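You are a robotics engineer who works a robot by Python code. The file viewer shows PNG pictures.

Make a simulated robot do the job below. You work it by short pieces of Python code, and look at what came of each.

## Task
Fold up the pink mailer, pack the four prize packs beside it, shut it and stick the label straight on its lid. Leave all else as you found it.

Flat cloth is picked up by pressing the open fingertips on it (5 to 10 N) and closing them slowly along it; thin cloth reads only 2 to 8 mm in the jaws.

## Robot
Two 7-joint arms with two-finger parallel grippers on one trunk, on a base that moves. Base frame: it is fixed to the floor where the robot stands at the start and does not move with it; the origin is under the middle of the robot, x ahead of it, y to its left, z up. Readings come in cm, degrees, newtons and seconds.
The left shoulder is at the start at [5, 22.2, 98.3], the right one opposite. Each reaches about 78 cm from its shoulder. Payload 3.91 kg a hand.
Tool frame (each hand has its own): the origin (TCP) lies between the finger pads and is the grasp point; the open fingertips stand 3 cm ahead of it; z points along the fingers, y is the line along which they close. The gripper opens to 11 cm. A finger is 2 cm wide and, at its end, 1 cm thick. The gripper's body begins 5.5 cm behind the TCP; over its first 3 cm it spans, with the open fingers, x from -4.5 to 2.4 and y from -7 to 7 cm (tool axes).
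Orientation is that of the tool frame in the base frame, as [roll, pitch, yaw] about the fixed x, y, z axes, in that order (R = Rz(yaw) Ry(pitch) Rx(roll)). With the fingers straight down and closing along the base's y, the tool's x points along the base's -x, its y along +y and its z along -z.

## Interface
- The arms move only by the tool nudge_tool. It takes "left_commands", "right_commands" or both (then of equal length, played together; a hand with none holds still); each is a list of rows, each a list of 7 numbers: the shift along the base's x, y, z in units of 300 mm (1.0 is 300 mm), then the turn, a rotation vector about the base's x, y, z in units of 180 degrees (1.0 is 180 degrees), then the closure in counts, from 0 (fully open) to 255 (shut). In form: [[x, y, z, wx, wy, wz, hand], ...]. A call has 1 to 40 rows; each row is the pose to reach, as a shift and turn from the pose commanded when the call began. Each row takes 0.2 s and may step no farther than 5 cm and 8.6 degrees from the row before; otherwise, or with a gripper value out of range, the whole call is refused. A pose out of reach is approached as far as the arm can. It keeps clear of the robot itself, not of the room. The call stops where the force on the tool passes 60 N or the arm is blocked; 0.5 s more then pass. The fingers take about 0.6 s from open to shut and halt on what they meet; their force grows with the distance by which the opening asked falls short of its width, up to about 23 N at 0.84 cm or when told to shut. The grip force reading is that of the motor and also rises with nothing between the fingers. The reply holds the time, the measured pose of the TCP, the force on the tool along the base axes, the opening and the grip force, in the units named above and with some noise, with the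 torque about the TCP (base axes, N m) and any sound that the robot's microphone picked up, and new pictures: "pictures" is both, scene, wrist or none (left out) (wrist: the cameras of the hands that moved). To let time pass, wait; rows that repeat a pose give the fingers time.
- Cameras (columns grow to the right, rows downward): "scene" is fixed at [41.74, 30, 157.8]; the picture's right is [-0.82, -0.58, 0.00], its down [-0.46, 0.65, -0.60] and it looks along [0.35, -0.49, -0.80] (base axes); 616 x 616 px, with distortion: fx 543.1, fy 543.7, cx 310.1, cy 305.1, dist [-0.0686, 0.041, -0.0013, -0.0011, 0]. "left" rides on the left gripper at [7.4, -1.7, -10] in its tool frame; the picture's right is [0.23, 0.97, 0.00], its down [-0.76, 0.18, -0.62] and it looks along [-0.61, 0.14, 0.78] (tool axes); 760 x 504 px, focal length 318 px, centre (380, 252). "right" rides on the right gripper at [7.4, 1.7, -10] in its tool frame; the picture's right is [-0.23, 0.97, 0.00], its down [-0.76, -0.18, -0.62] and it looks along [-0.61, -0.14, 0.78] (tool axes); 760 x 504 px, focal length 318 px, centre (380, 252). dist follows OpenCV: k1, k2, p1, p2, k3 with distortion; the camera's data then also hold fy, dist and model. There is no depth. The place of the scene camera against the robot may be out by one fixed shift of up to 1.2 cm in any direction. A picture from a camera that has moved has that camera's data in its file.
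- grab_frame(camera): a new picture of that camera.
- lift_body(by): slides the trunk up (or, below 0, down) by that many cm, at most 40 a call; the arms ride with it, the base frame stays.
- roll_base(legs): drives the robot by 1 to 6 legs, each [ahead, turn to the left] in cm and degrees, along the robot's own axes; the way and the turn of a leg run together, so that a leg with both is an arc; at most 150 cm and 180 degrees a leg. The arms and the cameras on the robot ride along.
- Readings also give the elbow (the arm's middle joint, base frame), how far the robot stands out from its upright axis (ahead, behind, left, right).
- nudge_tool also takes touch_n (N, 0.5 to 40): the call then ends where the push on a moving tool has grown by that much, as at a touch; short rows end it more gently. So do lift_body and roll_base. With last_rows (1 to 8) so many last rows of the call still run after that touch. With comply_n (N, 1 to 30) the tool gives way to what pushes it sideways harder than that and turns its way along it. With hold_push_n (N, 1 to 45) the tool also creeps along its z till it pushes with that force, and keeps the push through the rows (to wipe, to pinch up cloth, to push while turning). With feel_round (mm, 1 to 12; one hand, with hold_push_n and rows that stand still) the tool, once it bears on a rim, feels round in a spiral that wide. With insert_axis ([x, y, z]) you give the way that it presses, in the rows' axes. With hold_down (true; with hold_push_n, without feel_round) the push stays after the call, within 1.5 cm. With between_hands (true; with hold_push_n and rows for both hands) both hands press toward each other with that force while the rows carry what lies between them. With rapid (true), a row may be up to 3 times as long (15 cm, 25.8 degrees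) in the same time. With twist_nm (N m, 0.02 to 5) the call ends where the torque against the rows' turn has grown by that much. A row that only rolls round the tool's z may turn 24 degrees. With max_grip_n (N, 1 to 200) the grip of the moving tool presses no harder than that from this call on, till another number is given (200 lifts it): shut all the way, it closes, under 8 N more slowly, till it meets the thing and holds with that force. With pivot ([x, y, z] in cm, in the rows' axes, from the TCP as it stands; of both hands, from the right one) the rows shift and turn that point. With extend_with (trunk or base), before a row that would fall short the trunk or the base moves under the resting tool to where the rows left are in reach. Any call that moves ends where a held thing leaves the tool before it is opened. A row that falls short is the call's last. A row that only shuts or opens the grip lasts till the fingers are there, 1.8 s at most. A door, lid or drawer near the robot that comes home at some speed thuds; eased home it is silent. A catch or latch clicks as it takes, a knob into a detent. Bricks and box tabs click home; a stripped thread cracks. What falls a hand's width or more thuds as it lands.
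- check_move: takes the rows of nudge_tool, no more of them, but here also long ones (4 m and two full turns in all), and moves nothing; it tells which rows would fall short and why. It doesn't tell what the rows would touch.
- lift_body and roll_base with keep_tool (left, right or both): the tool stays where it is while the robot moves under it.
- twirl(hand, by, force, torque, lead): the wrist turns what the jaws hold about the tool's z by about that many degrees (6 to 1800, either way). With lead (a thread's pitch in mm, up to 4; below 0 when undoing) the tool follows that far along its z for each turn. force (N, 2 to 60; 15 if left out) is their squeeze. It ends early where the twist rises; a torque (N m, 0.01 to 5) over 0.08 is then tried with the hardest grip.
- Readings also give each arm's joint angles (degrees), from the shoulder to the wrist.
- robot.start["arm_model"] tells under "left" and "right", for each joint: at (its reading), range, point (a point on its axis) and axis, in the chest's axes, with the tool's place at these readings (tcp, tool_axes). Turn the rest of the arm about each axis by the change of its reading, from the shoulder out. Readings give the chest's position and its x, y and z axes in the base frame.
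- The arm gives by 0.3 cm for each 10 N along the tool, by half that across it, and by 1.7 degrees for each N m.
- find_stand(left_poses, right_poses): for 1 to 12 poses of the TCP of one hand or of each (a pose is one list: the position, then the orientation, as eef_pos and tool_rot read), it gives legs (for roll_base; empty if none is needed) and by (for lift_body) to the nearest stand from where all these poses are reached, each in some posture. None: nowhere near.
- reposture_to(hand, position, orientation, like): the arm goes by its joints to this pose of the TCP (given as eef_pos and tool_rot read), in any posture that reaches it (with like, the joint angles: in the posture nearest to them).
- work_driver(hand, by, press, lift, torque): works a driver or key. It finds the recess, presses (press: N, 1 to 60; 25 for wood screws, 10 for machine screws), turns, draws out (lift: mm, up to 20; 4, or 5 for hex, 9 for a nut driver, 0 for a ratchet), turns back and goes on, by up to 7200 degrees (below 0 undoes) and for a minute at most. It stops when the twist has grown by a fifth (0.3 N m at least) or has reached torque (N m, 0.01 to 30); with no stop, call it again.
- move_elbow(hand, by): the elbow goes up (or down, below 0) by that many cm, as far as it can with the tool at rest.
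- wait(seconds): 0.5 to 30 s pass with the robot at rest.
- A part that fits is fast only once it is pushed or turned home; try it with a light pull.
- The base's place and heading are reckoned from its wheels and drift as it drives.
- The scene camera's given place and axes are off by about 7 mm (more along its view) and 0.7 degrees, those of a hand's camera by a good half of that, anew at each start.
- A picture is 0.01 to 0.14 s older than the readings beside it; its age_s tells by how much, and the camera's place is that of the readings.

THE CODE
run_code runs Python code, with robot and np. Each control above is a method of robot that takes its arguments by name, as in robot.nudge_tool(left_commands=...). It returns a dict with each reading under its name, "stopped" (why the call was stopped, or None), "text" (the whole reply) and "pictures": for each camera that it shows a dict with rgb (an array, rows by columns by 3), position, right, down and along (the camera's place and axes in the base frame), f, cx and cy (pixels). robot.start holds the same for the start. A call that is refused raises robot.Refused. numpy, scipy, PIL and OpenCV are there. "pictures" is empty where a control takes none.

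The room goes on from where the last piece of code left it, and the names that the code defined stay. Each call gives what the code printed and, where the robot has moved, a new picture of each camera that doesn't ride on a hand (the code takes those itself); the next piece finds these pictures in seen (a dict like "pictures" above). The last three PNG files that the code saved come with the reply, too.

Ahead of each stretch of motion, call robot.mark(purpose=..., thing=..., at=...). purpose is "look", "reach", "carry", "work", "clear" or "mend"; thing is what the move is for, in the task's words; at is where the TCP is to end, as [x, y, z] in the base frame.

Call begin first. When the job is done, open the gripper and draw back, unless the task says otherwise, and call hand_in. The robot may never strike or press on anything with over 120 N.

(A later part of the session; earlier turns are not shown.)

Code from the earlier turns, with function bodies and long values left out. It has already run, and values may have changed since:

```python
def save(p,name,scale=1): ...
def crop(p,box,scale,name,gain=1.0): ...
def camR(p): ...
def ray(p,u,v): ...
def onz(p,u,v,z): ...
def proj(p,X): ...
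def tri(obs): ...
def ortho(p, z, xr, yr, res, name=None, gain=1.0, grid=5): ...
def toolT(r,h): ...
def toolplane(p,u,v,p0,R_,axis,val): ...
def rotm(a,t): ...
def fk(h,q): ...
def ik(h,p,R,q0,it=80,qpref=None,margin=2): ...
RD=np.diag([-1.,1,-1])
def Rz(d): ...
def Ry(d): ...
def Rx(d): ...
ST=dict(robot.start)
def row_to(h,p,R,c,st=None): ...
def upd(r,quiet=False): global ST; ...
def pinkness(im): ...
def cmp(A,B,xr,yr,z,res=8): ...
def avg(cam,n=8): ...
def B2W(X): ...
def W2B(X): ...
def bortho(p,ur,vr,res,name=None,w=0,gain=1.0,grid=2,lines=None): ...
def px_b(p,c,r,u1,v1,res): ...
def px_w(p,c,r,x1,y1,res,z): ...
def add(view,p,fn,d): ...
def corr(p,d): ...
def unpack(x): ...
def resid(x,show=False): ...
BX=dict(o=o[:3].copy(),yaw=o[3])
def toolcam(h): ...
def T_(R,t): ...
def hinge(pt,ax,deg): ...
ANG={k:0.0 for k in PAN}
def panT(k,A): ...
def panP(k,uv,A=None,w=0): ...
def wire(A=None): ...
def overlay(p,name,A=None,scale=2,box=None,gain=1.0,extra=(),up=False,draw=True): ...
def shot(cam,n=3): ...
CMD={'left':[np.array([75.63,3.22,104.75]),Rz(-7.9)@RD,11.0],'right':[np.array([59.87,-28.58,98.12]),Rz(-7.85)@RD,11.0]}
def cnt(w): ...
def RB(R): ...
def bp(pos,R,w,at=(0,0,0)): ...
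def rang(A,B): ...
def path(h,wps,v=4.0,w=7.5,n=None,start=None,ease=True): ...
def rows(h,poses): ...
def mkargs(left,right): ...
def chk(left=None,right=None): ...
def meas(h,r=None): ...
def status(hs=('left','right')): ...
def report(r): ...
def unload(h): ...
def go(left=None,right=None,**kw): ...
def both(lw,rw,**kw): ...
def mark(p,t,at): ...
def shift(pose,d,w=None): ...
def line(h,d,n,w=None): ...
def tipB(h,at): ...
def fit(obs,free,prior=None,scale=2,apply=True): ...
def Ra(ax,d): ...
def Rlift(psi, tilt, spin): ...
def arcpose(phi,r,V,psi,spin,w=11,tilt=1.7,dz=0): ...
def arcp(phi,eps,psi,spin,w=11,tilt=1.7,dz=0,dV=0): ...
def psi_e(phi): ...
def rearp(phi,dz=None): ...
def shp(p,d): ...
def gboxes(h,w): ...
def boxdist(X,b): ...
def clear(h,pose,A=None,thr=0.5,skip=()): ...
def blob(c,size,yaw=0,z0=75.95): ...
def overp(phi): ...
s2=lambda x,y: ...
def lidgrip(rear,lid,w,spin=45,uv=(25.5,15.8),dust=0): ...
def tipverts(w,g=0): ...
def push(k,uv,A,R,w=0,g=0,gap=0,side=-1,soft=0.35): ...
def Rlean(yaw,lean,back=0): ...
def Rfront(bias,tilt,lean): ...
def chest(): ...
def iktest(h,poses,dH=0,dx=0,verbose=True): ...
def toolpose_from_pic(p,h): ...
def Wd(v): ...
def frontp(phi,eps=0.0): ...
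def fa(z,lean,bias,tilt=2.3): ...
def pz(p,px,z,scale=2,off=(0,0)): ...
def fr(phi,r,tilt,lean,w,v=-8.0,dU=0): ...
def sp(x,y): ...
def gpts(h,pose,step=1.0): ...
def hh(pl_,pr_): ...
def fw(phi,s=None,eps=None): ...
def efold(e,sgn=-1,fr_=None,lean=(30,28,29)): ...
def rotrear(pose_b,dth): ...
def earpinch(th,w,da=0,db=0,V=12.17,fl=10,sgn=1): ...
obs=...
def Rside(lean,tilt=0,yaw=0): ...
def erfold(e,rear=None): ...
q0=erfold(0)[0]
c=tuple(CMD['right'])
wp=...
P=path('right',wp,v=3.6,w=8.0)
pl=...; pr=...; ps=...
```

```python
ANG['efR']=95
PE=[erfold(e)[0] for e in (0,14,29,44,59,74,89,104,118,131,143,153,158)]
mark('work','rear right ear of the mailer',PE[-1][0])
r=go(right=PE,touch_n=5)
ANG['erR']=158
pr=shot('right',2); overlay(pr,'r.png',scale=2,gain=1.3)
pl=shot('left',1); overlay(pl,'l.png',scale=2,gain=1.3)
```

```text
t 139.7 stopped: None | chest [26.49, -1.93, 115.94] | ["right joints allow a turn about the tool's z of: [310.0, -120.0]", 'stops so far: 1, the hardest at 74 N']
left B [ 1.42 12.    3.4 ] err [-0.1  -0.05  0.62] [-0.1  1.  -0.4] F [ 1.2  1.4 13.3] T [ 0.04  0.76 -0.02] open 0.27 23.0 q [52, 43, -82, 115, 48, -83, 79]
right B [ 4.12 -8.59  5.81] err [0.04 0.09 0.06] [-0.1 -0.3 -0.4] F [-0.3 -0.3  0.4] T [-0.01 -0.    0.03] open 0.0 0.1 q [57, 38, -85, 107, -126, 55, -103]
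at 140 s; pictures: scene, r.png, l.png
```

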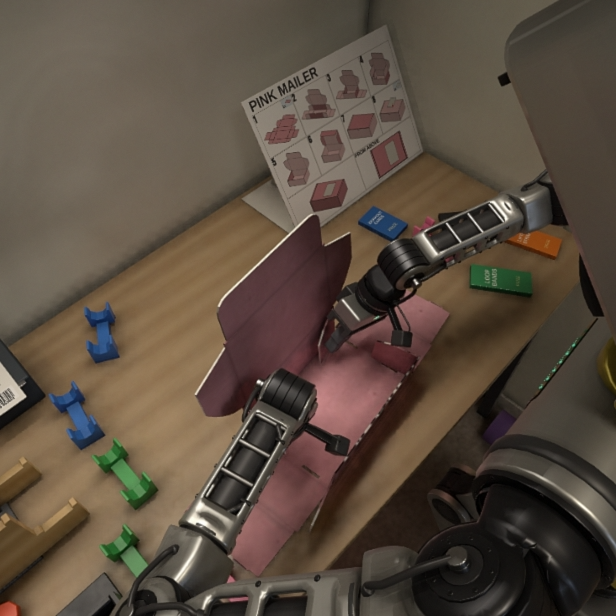

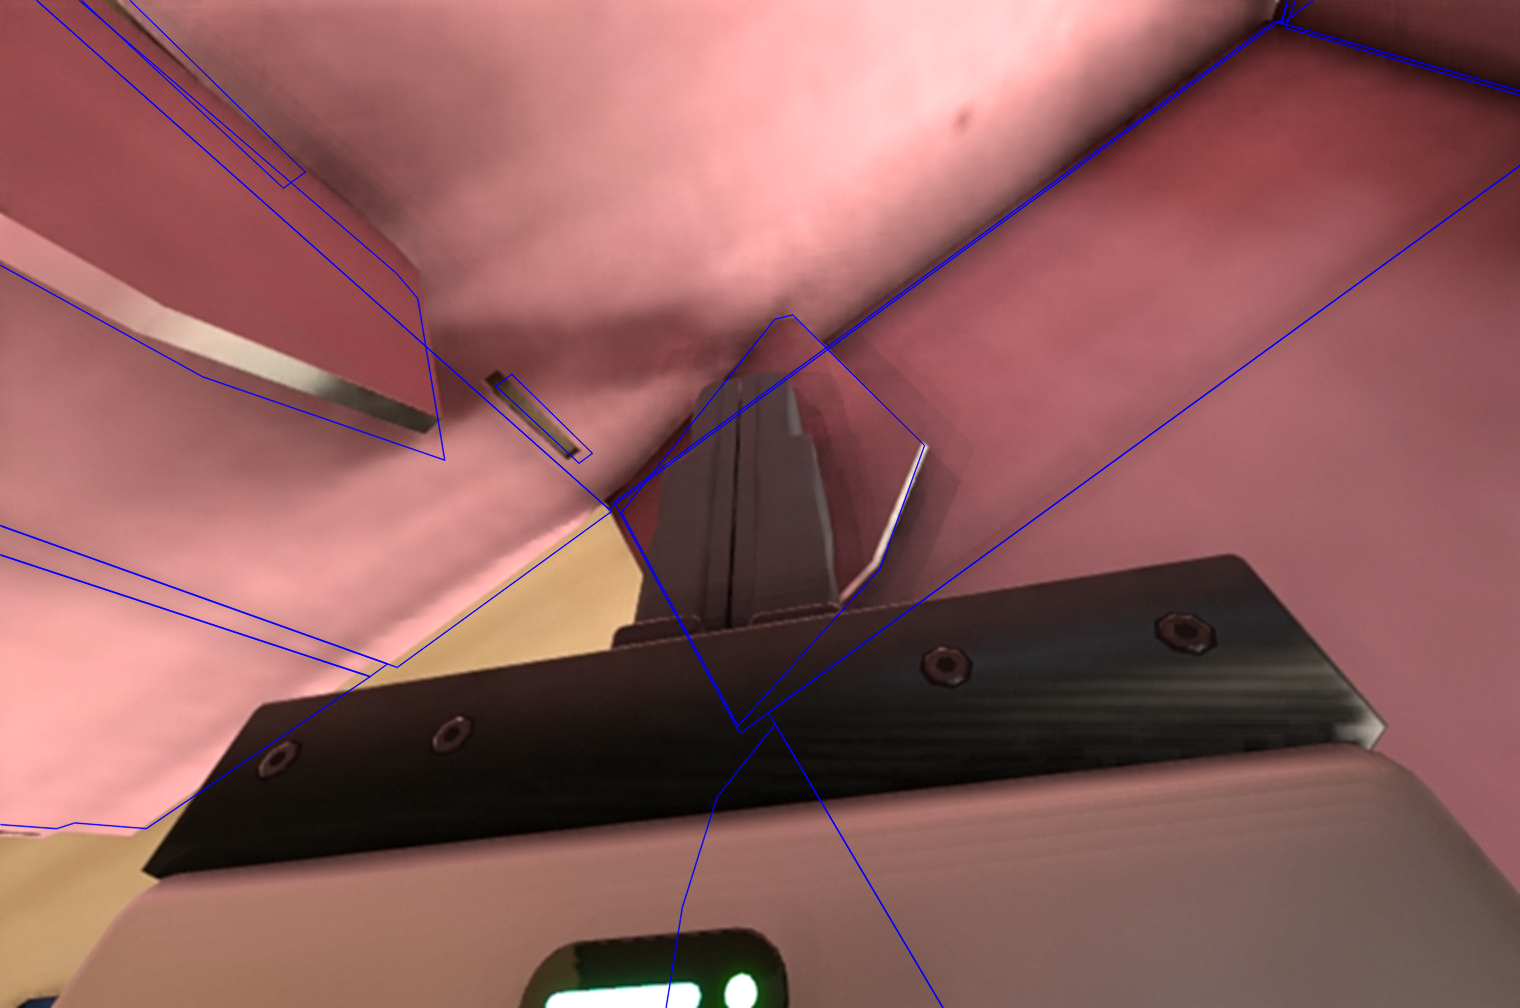

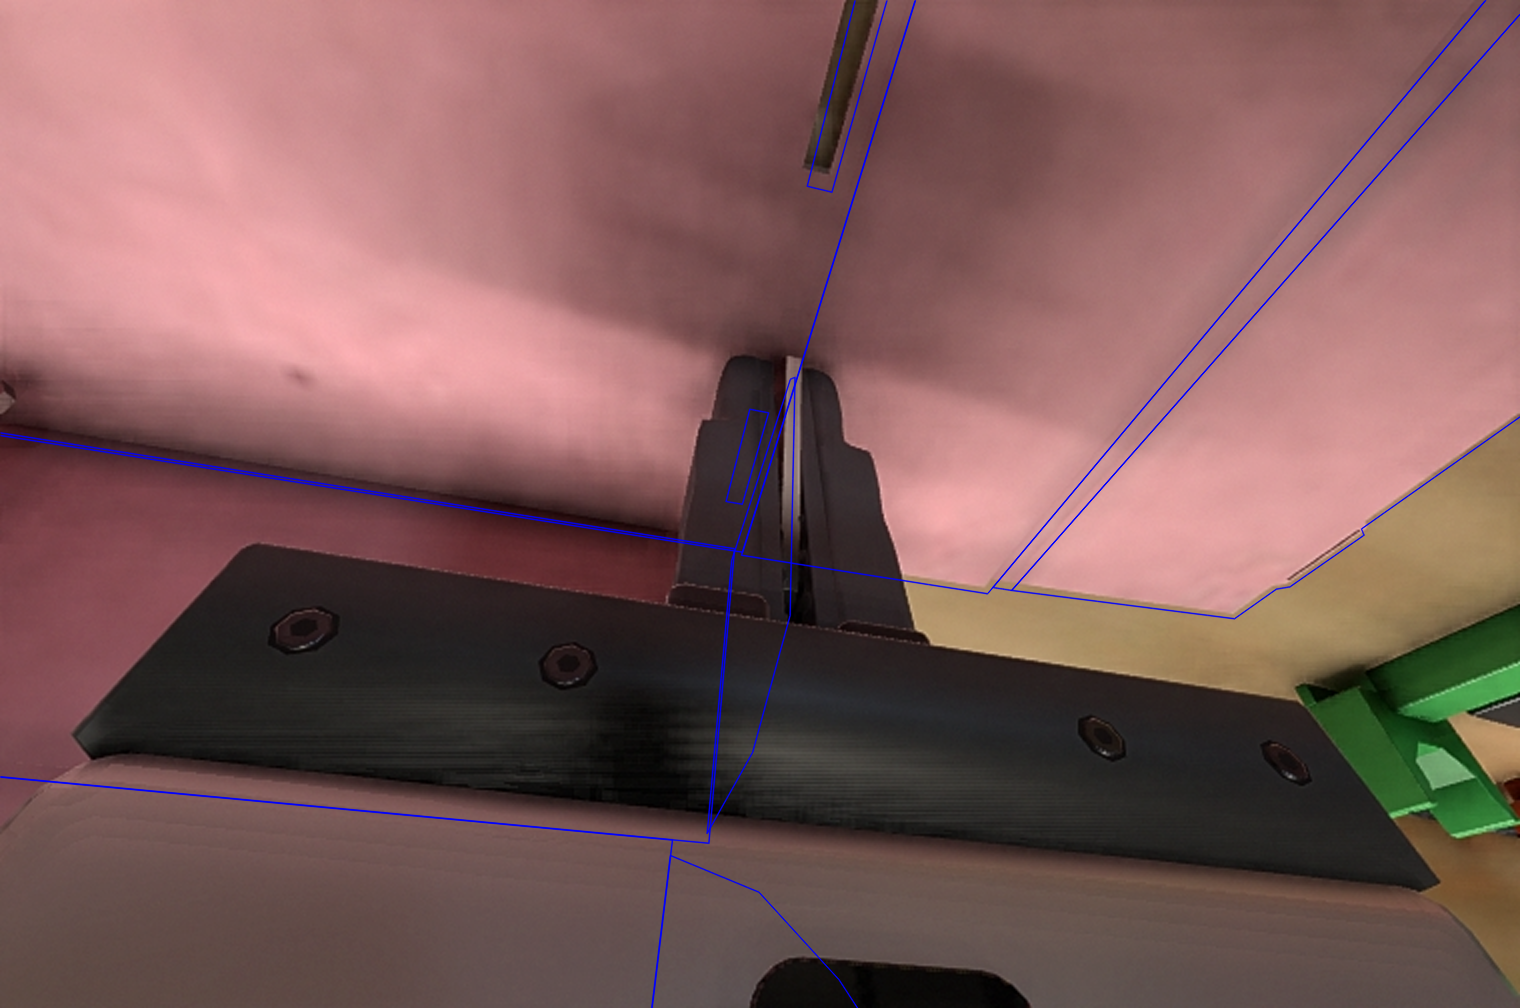

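```python
def sidepose(s,W,lean,w,sgn=-1,U=0.0,finger='O',yaw=0):
    "pad tip of the outer (O) or inner (I) finger at outward place s and height W; lean>0: hand's top leans outward"
    R=Rside(-sgn*lean,0,yaw); y=sgn*w/2*(1 if finger=='O' else -1)
    return bp([U,sgn*s,W],R,w,at=(0,y,3))
wp=[erfold(e)[0] for e in (140,115,92)]+[bp([2.0,-17.5,3.6],Rside(24,3,-10),0.5,at=(0,0,3)),sidepose(26.5,3.0,10,5.5,U=0.5,yaw=-3),sidepose(28.85,1.6,3,7.5),sidepose(28.9,0.45,2.6,7.5)]
P=path('right',wp,v=3.4,w=7.5)
print([clear('right',q,dict(ANG,erR=90),thr=0.4) for q in P])
mark('reach','right side wall of the mailer',P[-1][0])
if chk(right=P):
    r=go(right=P,max_grip_n=200); ANG['erR']=89
    pr=shot('right'); overlay(pr,'r.png',scale=2,gain=1.2)
    ps=shot('scene'); overlay(ps,'s.png',scale=4,box=(260,230,520,460),gain=1.2)
```

```text
['f-b/erR:0.1', 'f+/erR:0.4 f+b/erR:-0.3 f-/erR:-0.2 f-b/erR:-0.5', 'f+/erR:-0.0', '', '', '', '', '', '']
check: every row is in reach
t 142.7 stopped: None | chest [26.25, -1.89, 115.79] | ["right joints allow a turn about the tool's z of: [340.0, -40.0]", 'stops so far: 1, the hardest at 74 N']
left B [ 1.42 12.    3.4 ] err [-0.1  -0.05  0.62] [ 0.   1.  -0.4] F [ 1.7  1.1 13.3] T [ 0.03  0.79 -0.03] open 0.27 23.3 q [52, 43, -82, 115, 48, -83, 79]
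right B [ -0.17 -25.27   3.65] err [-0.15  0.02  0.03] [-0.1 -0.2 -0.4] F [ 0.1 -0.4  0.3] T [ 0.   -0.01  0.02] open 7.47 0.0 q [65, 52, -91, 103, -109, 72, -134]
at 143 s; pictures: scene, r.png, s.png
```

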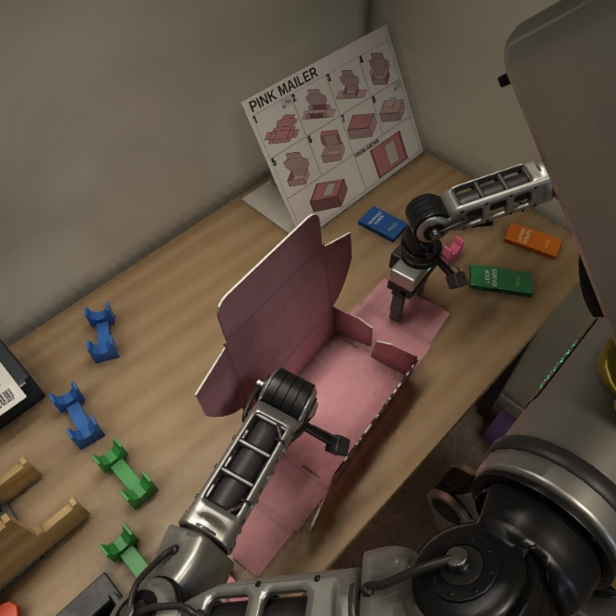

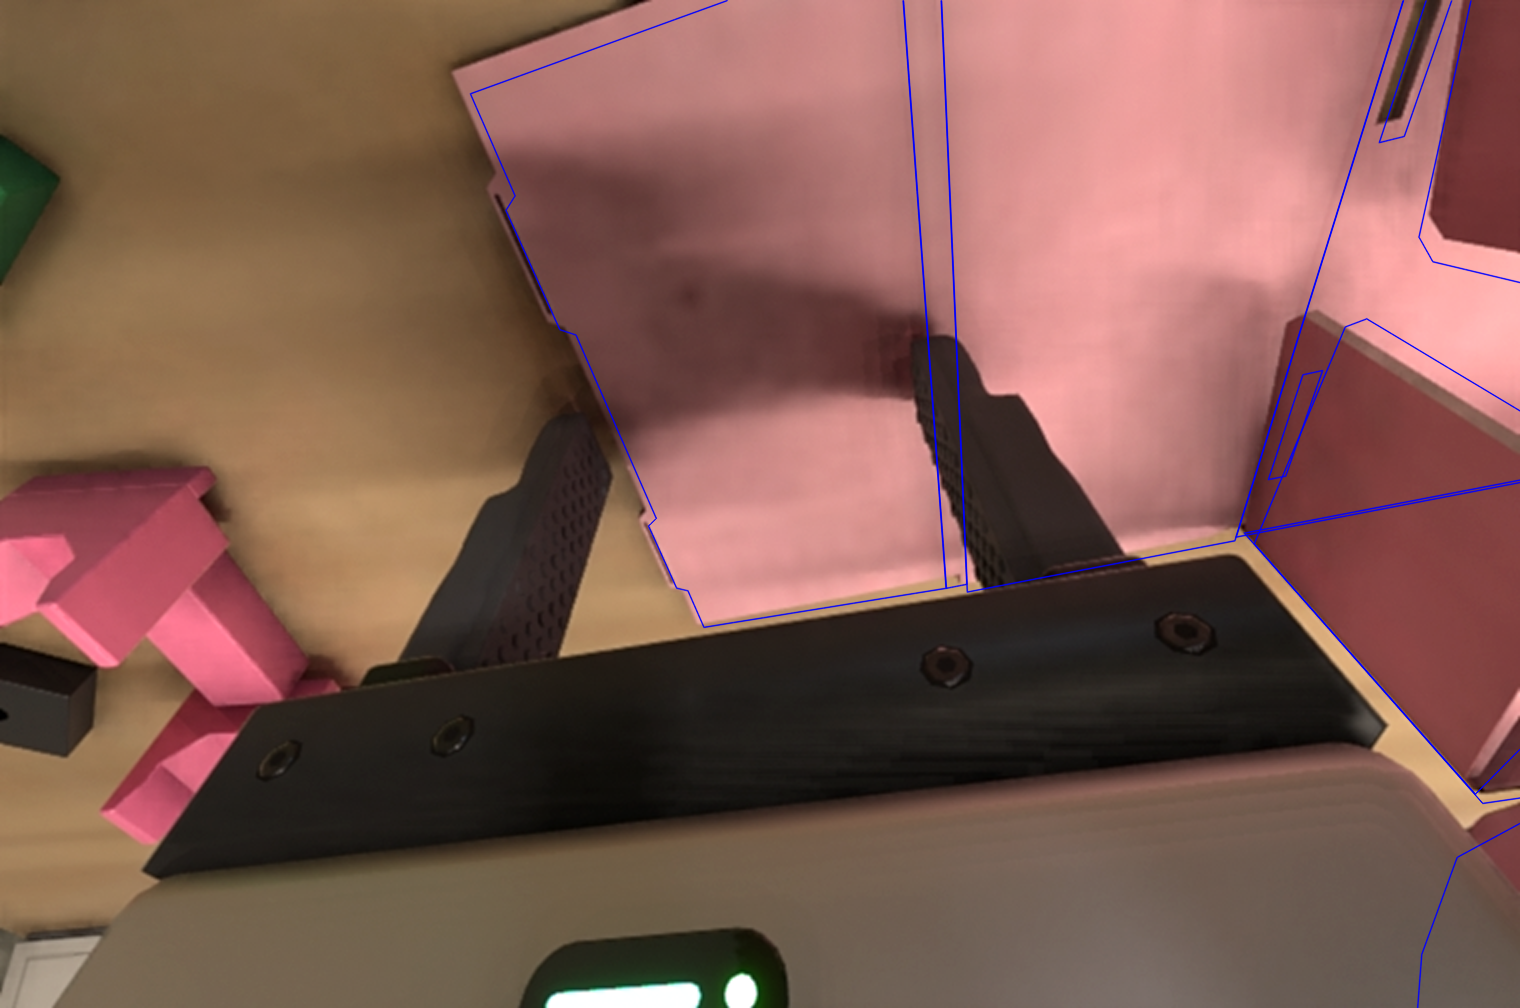

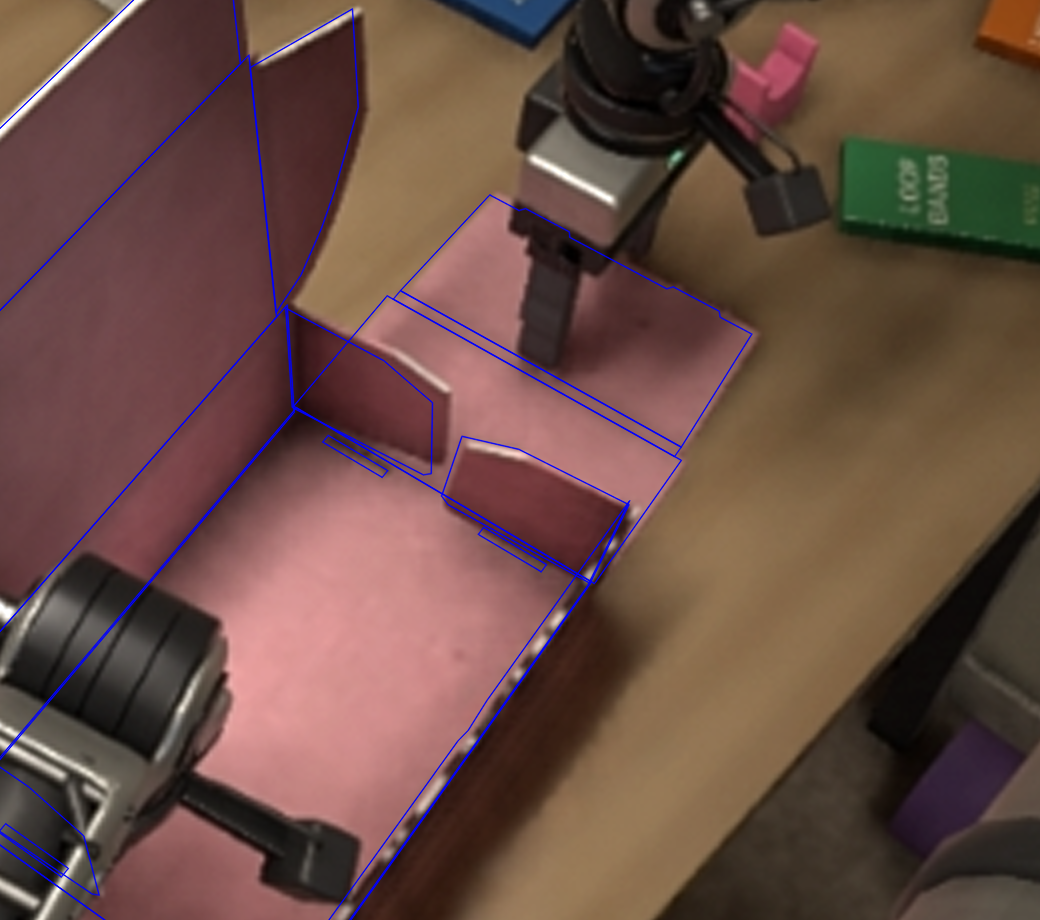

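```python
ANG['erR']=81
obs=[(pr,'inR',(-7.3,-28.41),(452,71)),(pr,'inR',(7.3,-28.41),(701,624)),(pr,'base',(-2.7,-11.9),(1376,125)),(pr,'base',(-2.7,-11.45),(1401,119)),(pr,'erR',(8.25,-19.1),(1287,321)),(pr,'erR',(8.65,-19.5),(1305,314)),(pr,'efR',(-8.25,-19.1),(1428,214)),(pr,'efR',(-8.65,-19.5),(1445,239)),(pr,'inR',(2.9,-28.7),(639,517)),(pr,'inR',(-5.4,-28.7),(487,188))]
fit(obs,['u','v','w','yaw','erR','efR'],prior={'w':0.1})
print(BX, tipB('right',(0,-3.75,3)).round(2))
a=W2B(CMD['right'][0]+CMD['right'][1]@np.array([0,-3.75,3])); print(a)
mark('work','right side wall of the mailer',sidepose(28.8,-0.1,2.6,7.5)[0])
wp=[sidepose(28.85,z,2.6,7.5) for z in (0.3,0.1,-0.1,-0.25,-0.4)]
r=go(right=wp,touch_n=2)
print(tipB('right',(0,-3.75,3)).round(2))
```

```text
fit {'u': -0.3, 'v': -0.18, 'w': -0.07, 'yaw': -0.13, 'erR': 81.07, 'efR': 97.42} res [-0.0, 0.1, -3.4, -2.6, -0.4, -4.4, -0.2, -4.6, 1.0, 2.9, 0.1, 2.7, 0.7, 0.5, -0.3, 0.3, -0.9, -0.9, 1.2, 1.7]
{'o': array([63.35212349, -4.36283997, 76.00858931]), 'yaw': np.float64(-0.1799524323364794)} [  0.18 -28.7    0.56]
[  0.34610335 -28.71655554   0.52582855]
t 144.1 stopped: stopped in row 4 (right hand): the force on the tool changed by as much as was asked; the commanded pose now lies on the row's line, as far along as the tool got | chest [26.25, -1.89, 115.79] | ["right joints allow a turn about the tool's z of: [340.0, -40.0]", 'stops so far: 1, the hardest at 74 N', "stopped in row 4 (right hand): the force on the tool changed by as much as was asked; the commanded pose now lies on the row's line, as far along as the tool got"]
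left B [ 1.69 12.19  3.47] err [-0.1  -0.05  0.62] [-0.1  1.  -0.4] F [ 1.4  0.6 13.8] T [0.06 0.66 0.02] open 0.27 22.8 q [52, 43, -82, 115, 48, -83, 79]
right B [ 1.000e-02 -2.516e+01  3.260e+00] err [0. 0. 0.] [0. 0. 0.] F [ 0.3 -0.8  0.1] T [-0.01  0.01 -0.01] open 7.47 0.2 q [64, 52, -91, 103, -109, 71, -134]
[  0.   -28.78   0.11]
at 144 s; pictures: scene
```

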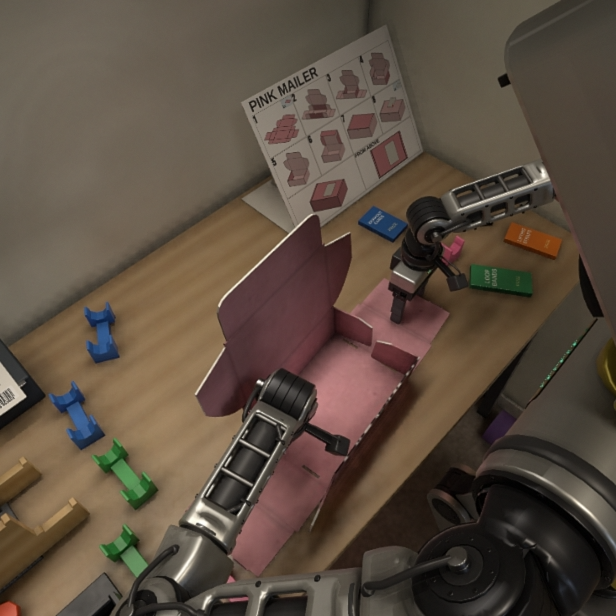

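```python
BX['o'][2]=76.08
c=tuple(CMD['right']); p2=shift(c,[0,0,-0.09],5.6)
r=go(right=[shift(c,[0,0,-0.09],7.0),p2,p2],max_grip_n=4)
w=ST['right_opening']; print(w, tipB('right',(0,-w/2,3)).round(2))
pr=shot('right',1); overlay(pr,'r.png',scale=2,gain=1.3)
```

```text
t 149.7 stopped: None | chest [26.24, -1.9, 115.79] | ["right joints allow a turn about the tool's z of: [340.0, -40.0]", 'stops so far: 1, the hardest at 74 N']
left B [ 1.69 12.19  3.4 ] err [-0.1  -0.05  0.62] [ 0.   1.  -0.4] F [ 1.   0.6 13.2] T [ 0.04  0.71 -0.01] open 0.27 23.4 q [52, 43, -82, 115, 48, -83, 79]
right B [-2.000e-02 -2.527e+01  3.100e+00] err [-0.03 -0.11  0.  ] [-0.  -0.3  0. ] F [ 1.3 -2.5  1.5] T [-0.    0.01 -0.03] open 6.4 2.2 q [64, 52, -91, 103, -110, 71, -134]
6.4 [-1.000e-02 -2.834e+01 -3.000e-02]
at 150 s; pictures: scene, r.png
```

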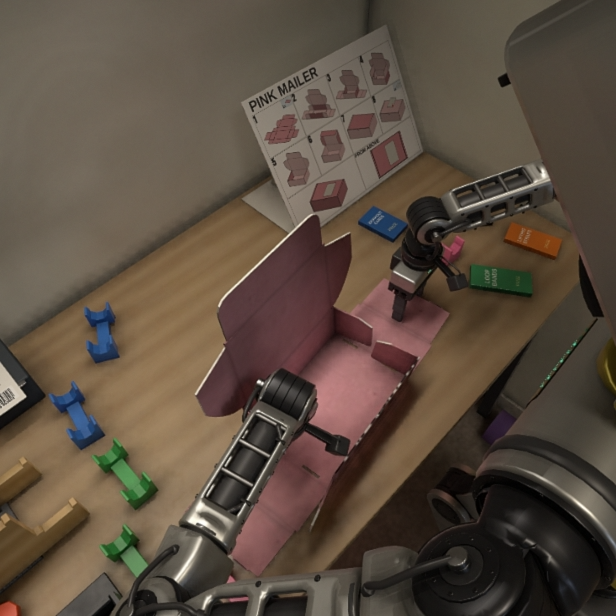

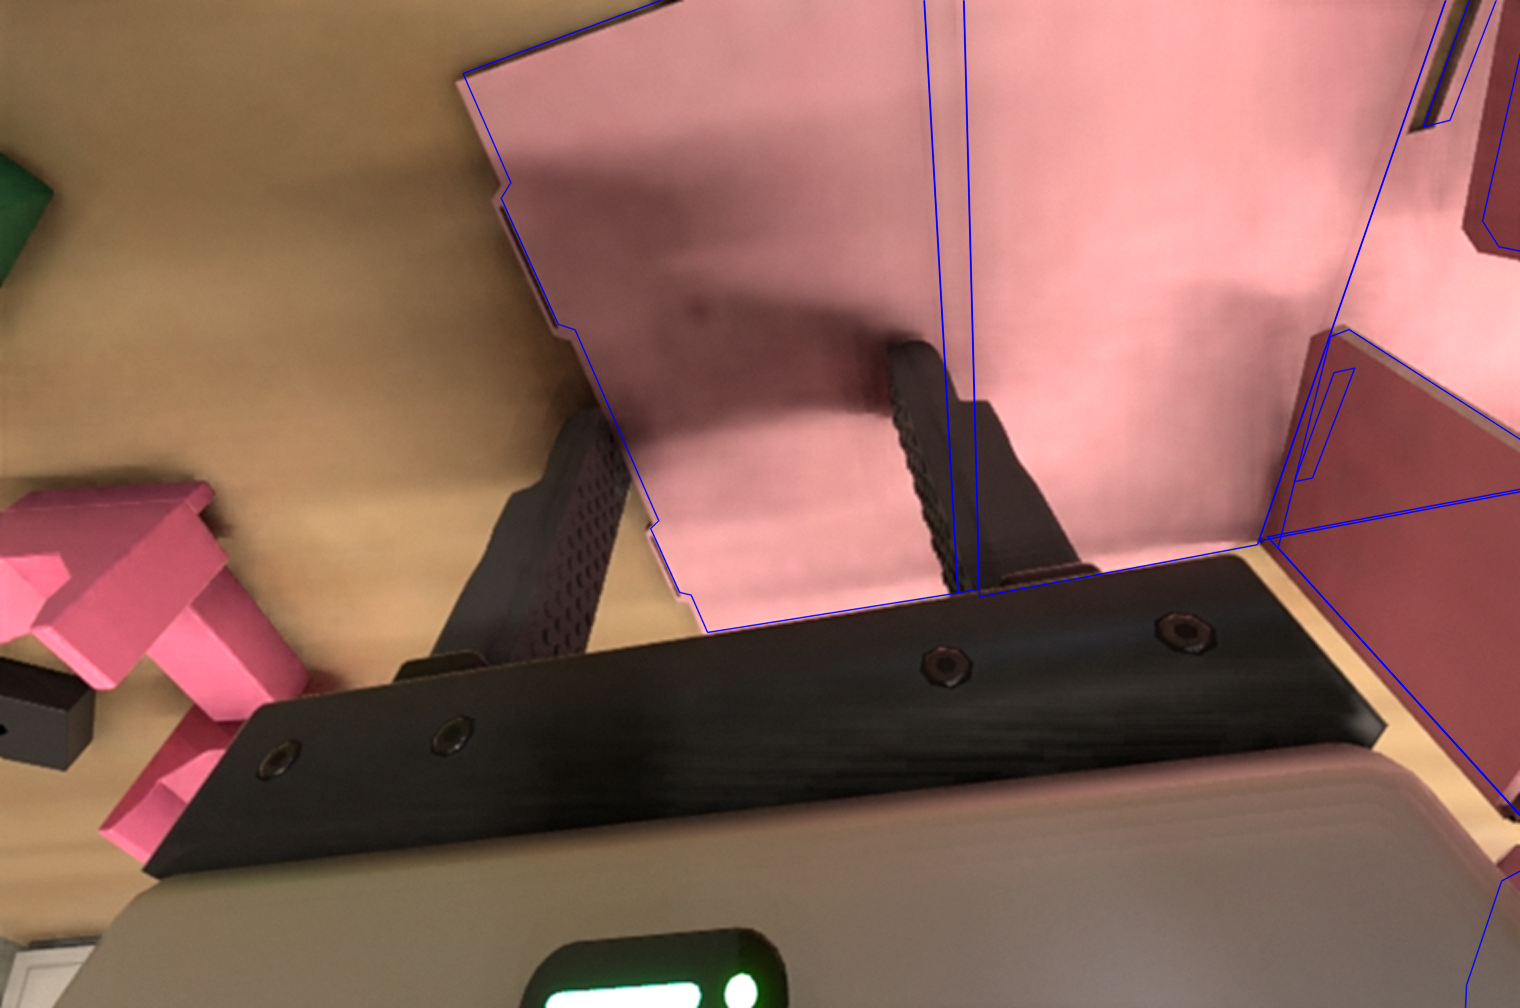

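```python
WE=6.4; c=CMD['right']; a0=W2B(c[0]+c[1]@np.array([0,-WE/2,3])); print(a0)
def sl(ds,z,lean):
    q=sidepose(-a0[1]-ds,a0[2]+z,lean,WE,U=a0[0]); return (q[0],q[1],5.6)
wp=[sl(0.14,0.03,2.6),sl(0.2,0.5,2.6),sl(0.3,1.4,3),sl(0.55,2.6,4),sl(0.95,3.8,6),sl(1.55,4.8,8),sl(2.2,5.4,10)]
r=go(right=wp,max_grip_n=5)
w=ST['right_opening']; print(w, tipB('right',(0,-w/2,3)).round(2))
ANG.update(outR=12,topR=12,inR=12)
pr=shot('right',1); overlay(pr,'r.png',scale=2,gain=1.3)
```

```text
[ 5.91904317e-03 -2.82288333e+01 -3.13658129e-02]
t 153.7 stopped: None | chest [26.23, -1.91, 115.79] | ["right joints allow a turn about the tool's z of: [310.0, -30.0]", 'stops so far: 1, the hardest at 74 N']
left B [ 1.68 12.24  3.4 ] err [-0.11  0.    0.62] [-0.1  0.9 -0.1] F [-0.1  2.2 14. ] T [0.01 0.66 0.02] open 0.27 22.4 q [52, 43, -82, 115, 48, -83, 79]
right B [ -0.07 -23.69   8.9 ] err [-0.07 -0.29  0.02] [-0.6 -0.1 -0. ] F [-0.4 -5.7  2.1] T [-0.2  -0.02 -0.02] open 5.78 2.2 q [68, 56, -86, 108, -100, 74, -136]
5.78 [ -0.06 -26.05   5.47]
at 154 s; pictures: scene, r.png
```

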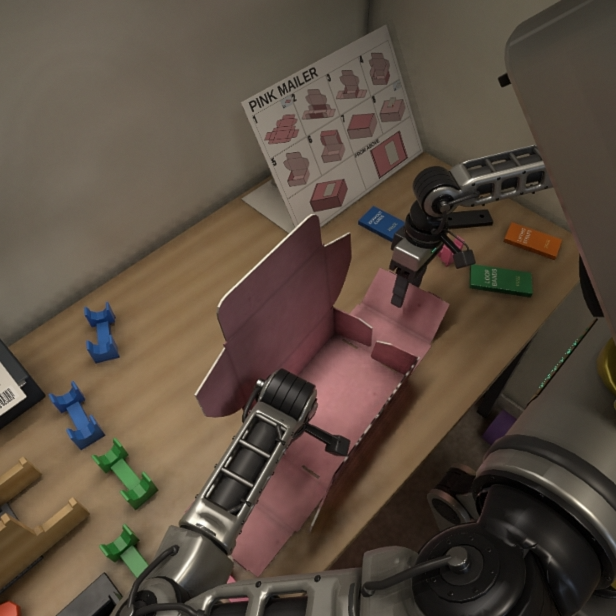

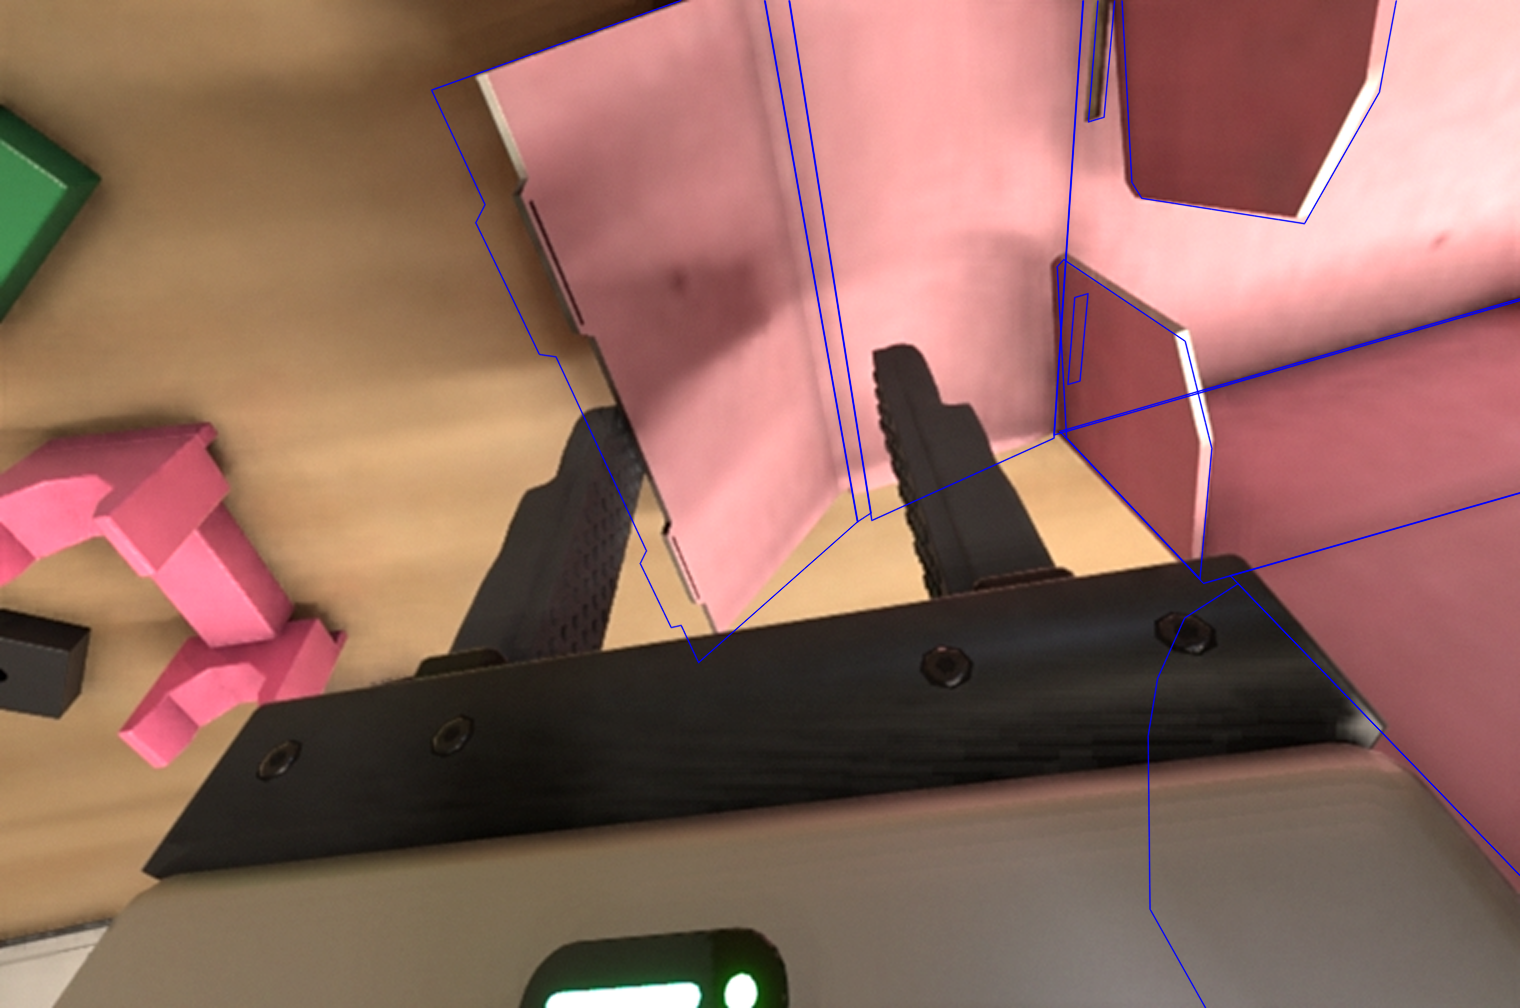

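```python
ANG.update(outR=2,topR=20,inR=20)
fit([(pr,'inR',(-7.3,-28.41),(487,73)),(pr,'inR',(-2.7,-28.41),(598,337)),(pr,'inR',(2.7,-28.41),(668,520)),(pr,'outR',(8,-20.17),(853,492)),(pr,'base',(-2.7,-11.9),(1085,122)),(pr,'outR',(8,-12.3),(1055,434))],['outR','topR','inR','u','v'],prior={'u':0.2,'v':0.2,'topR':10,'inR':10},apply=False)
def polar(g,rho,lean,w=5.6,c=(12.3,0),sgn=-1,finger='O',U=0.0):
    return sidepose(c[0]+rho*np.cos(np.radians(g)),c[1]+rho*np.sin(np.radians(g)),lean,w,sgn,U=U,finger=finger)
wp=[polar(25,14.3,15),polar(30,13.7,21),polar(38,13.25,26),polar(48,13.0,29),polar(59,12.8,30),polar(70,12.7,30),polar(80,12.7,30),polar(86,12.7,30)]
for q in wp[-1:]: print(clear('right',q,thr=0.8))
if chk(right=wp):
    r=go(right=wp,max_grip_n=10)
    ANG.update(outR=72,topR=17,inR=17,erR=86)
    pr=shot('right',1); overlay(pr,'r.png',scale=2,gain=1.3)
    ps=shot('scene',2); overlay(ps,'s.png',scale=4,box=(260,230,520,460),gain=1.2)
```

```text
fit {'outR': -1.81, 'topR': 23.82, 'inR': 24.6, 'u': 0.02, 'v': -0.01} res [0.2, 1.1, -2.2, -2.9, 2.4, 1.1, -0.6, 0.1, 1.4, -2.8, -1.1, 2.2]

check: every row is in reach
t 156.1 stopped: None | chest [26.46, -1.91, 115.7] | ["right joints allow a turn about the tool's z of: [300.0, -40.0]", 'stops so far: 1, the hardest at 74 N']
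left B [ 1.68 12.24  3.4 ] err [-0.11  0.    0.62] [ 0.   0.9 -0.3] F [ 1.1  2.3 14.5] T [ 0.05  0.72 -0.02] open 0.27 22.7 q [52, 43, -82, 115, 48, -83, 79]
right B [  0.19 -12.33  16.65] err [ 0.09 -0.03 -0.01] [-0.  -0.4 -0. ] F [-0.2 -0.4  0. ] T [-0.04  0.02 -0.03] open 5.68 0.2 q [70, 50, -79, 113, -85, 67, -129]
at 156 s; pictures: scene, r.png, s.png
```

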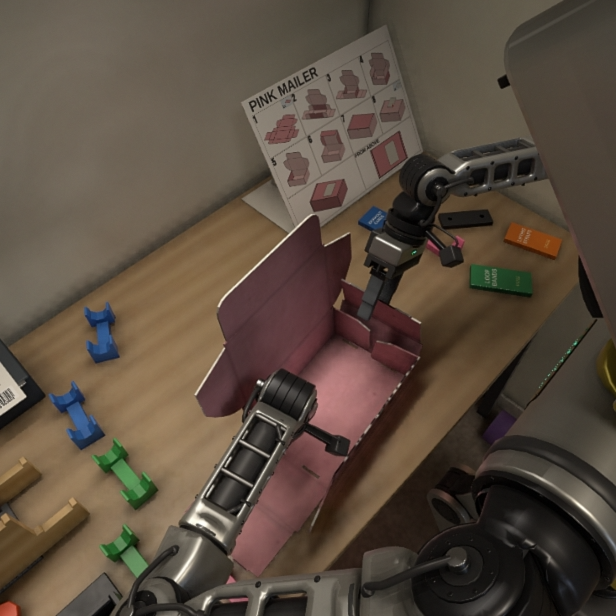

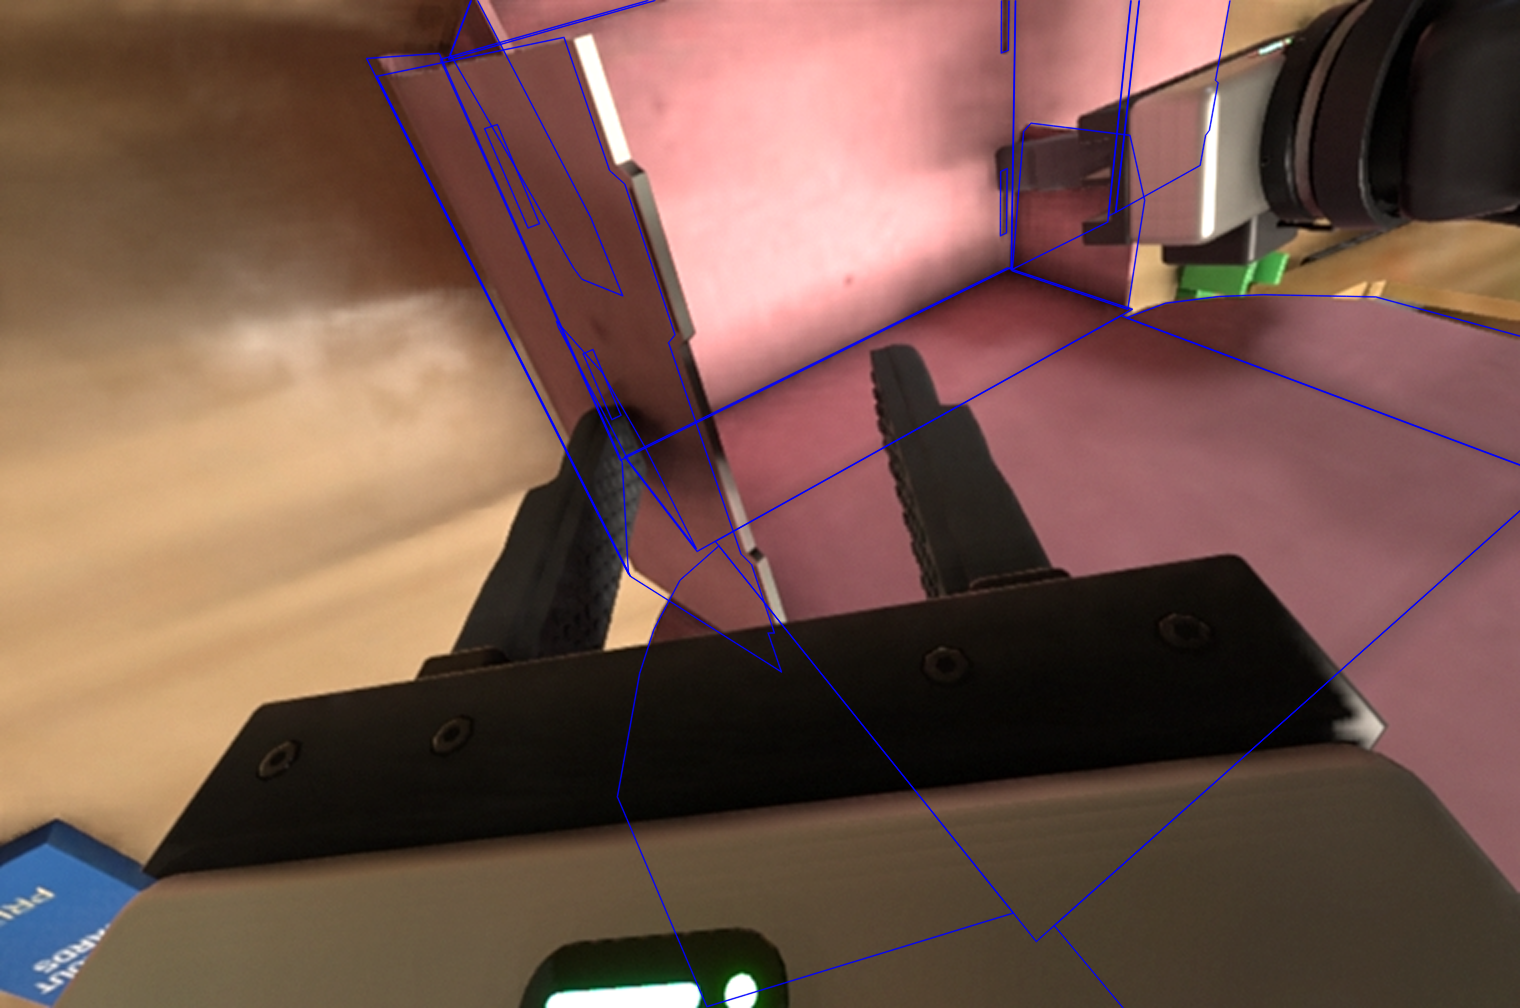

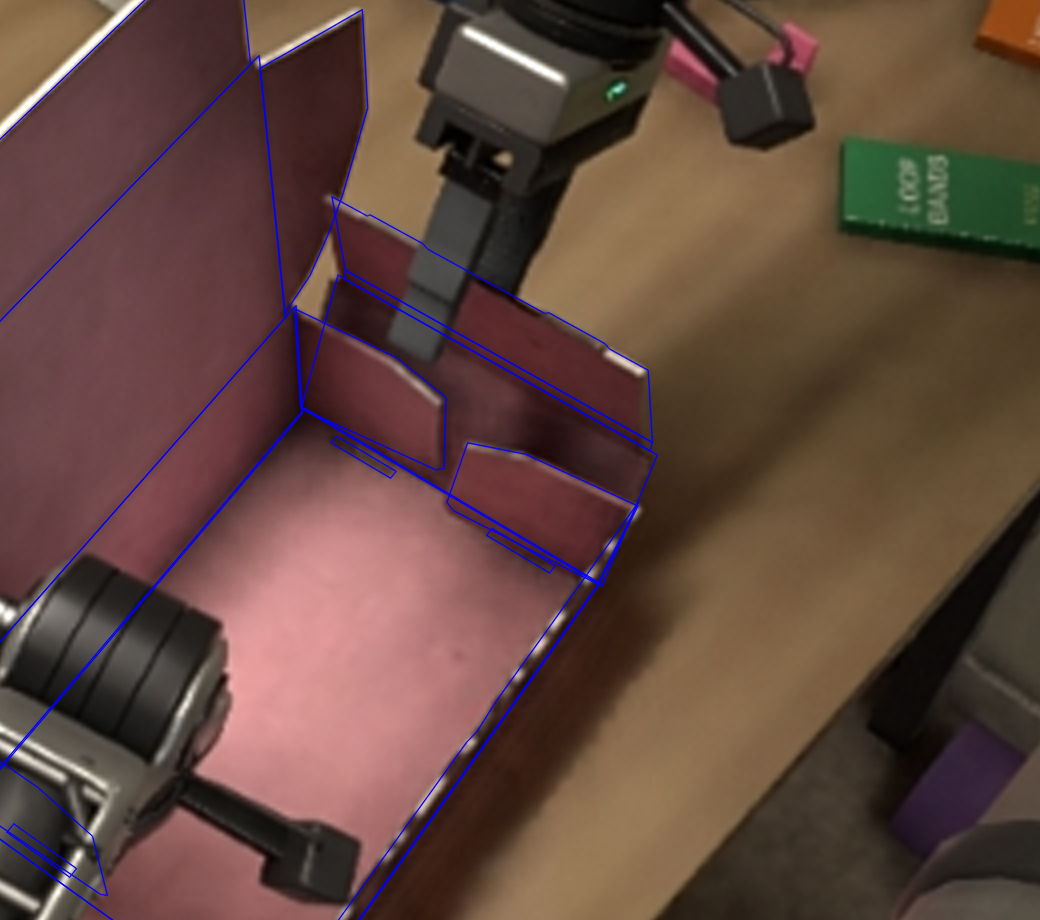

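```python
def chainA(al,be,sgn=-1):
    S='R' if sgn<0 else 'L'; A=dict(ANG); A['out'+S]=al; A['top'+S]=be/2; A['in'+S]=be/2; return A
def chainp(al,be,r,lean,w,finger,sgn=-1,U=0.0,gap=0.05):
    S='R' if sgn<0 else 'L'; g=sgn*(1 if finger=='O' else -1)
    return push('in'+S,(U,sgn*(20.8+r)),chainA(al,be,sgn),Rside(-sgn*lean),w=w,g=g,soft=0.08,gap=gap)
SEQ=[(80,35,4.7,30,5.6,'O'),(89,37,4.7,30,5.6,'O'),(90,50,4.6,30,5.4,'O'),(90,63,4.4,29,4.6,'O'),(90,73,4.2,24,3.2,'O'),(90,79,4.0,17,2.2,'O'),(90,82,3.9,9.5,2.0,'O'),(90,84,6.5,2,2.0,'I'),(90,85,6.4,-3,2.0,'I')]
P=[chainp(*x) for x in SEQ]
for x,q in zip(SEQ,P): print(x,W2B(q[0]).round(2),clear('right',q,chainA(*x[:2]),thr=0.5))
if chk(right=P):
    r=go(right=P)
    ANG.update(chainA(90,85)); ANG['erR']=90
    pr=shot('right',1); overlay(pr,'r.png',scale=2,gain=1.3)
    ps=shot('scene',2); overlay(ps,'s.png',scale=4,box=(260,230,520,460),gain=1.2)
```

```text
(80, 35, 4.7, 30, 5.6, 'O') [ -0.   -10.81  16.65] f-/inR:0.1
(89, 37, 4.7, 30, 5.6, 'O') [-0.   -8.68 16.32] f-/inR:0.1
(90, 50, 4.6, 30, 5.4, 'O') [-0.   -7.68 15.48] f-/inR:0.1
(90, 63, 4.4, 29, 4.6, 'O') [ 0.  -7.1 14.5] f-/inR:0.1
(90, 73, 4.2, 24, 3.2, 'O') [ 0.   -7.06 13.4 ] f-/inR:0.2
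(90, 79, 4.0, 17, 2.2, 'O') [-0.   -7.17 12.63] f+/inR:0.5 f-/inR:0.1
(90, 82, 3.9, 9.5, 2.0, 'O') [ 0.   -7.05 12.21] f+/inR:0.2 f-/inR:0.1
(90, 84, 6.5, 2, 2.0, 'I') [ 0.   -7.15 12.08] f+/inR:0.1 f-/inR:0.3
(90, 85, 6.4, -3, 2.0, 'I') [ 0.  -7.1 12.1] f+/inR:0.2
check: every row is in reach
t 158.6 stopped: None | chest [26.45, -1.9, 115.71] | ["right joints allow a turn about the tool's z of: [290.0, -70.0]", 'stops so far: 1, the hardest at 74 N']
left B [ 1.68 12.24  3.4 ] err [-0.11  0.    0.62] [ 0.   0.9 -0.3] F [ 1.   0.8 14.2] T [ 0.09  0.68 -0.06] open 0.27 22.8 q [52, 43, -82, 115, 48, -83, 79]
right B [-0.18 -7.2  12.15] err [-0.18 -0.1   0.05] [-0.6 -0.2 -0.1] F [ 1.3 -0.3  2.6] T [-0.16 -0.    0.01] open 2.32 5.5 q [79, 22, -94, 106, -103, 88, -103]
at 159 s; pictures: scene, r.png, s.png
```

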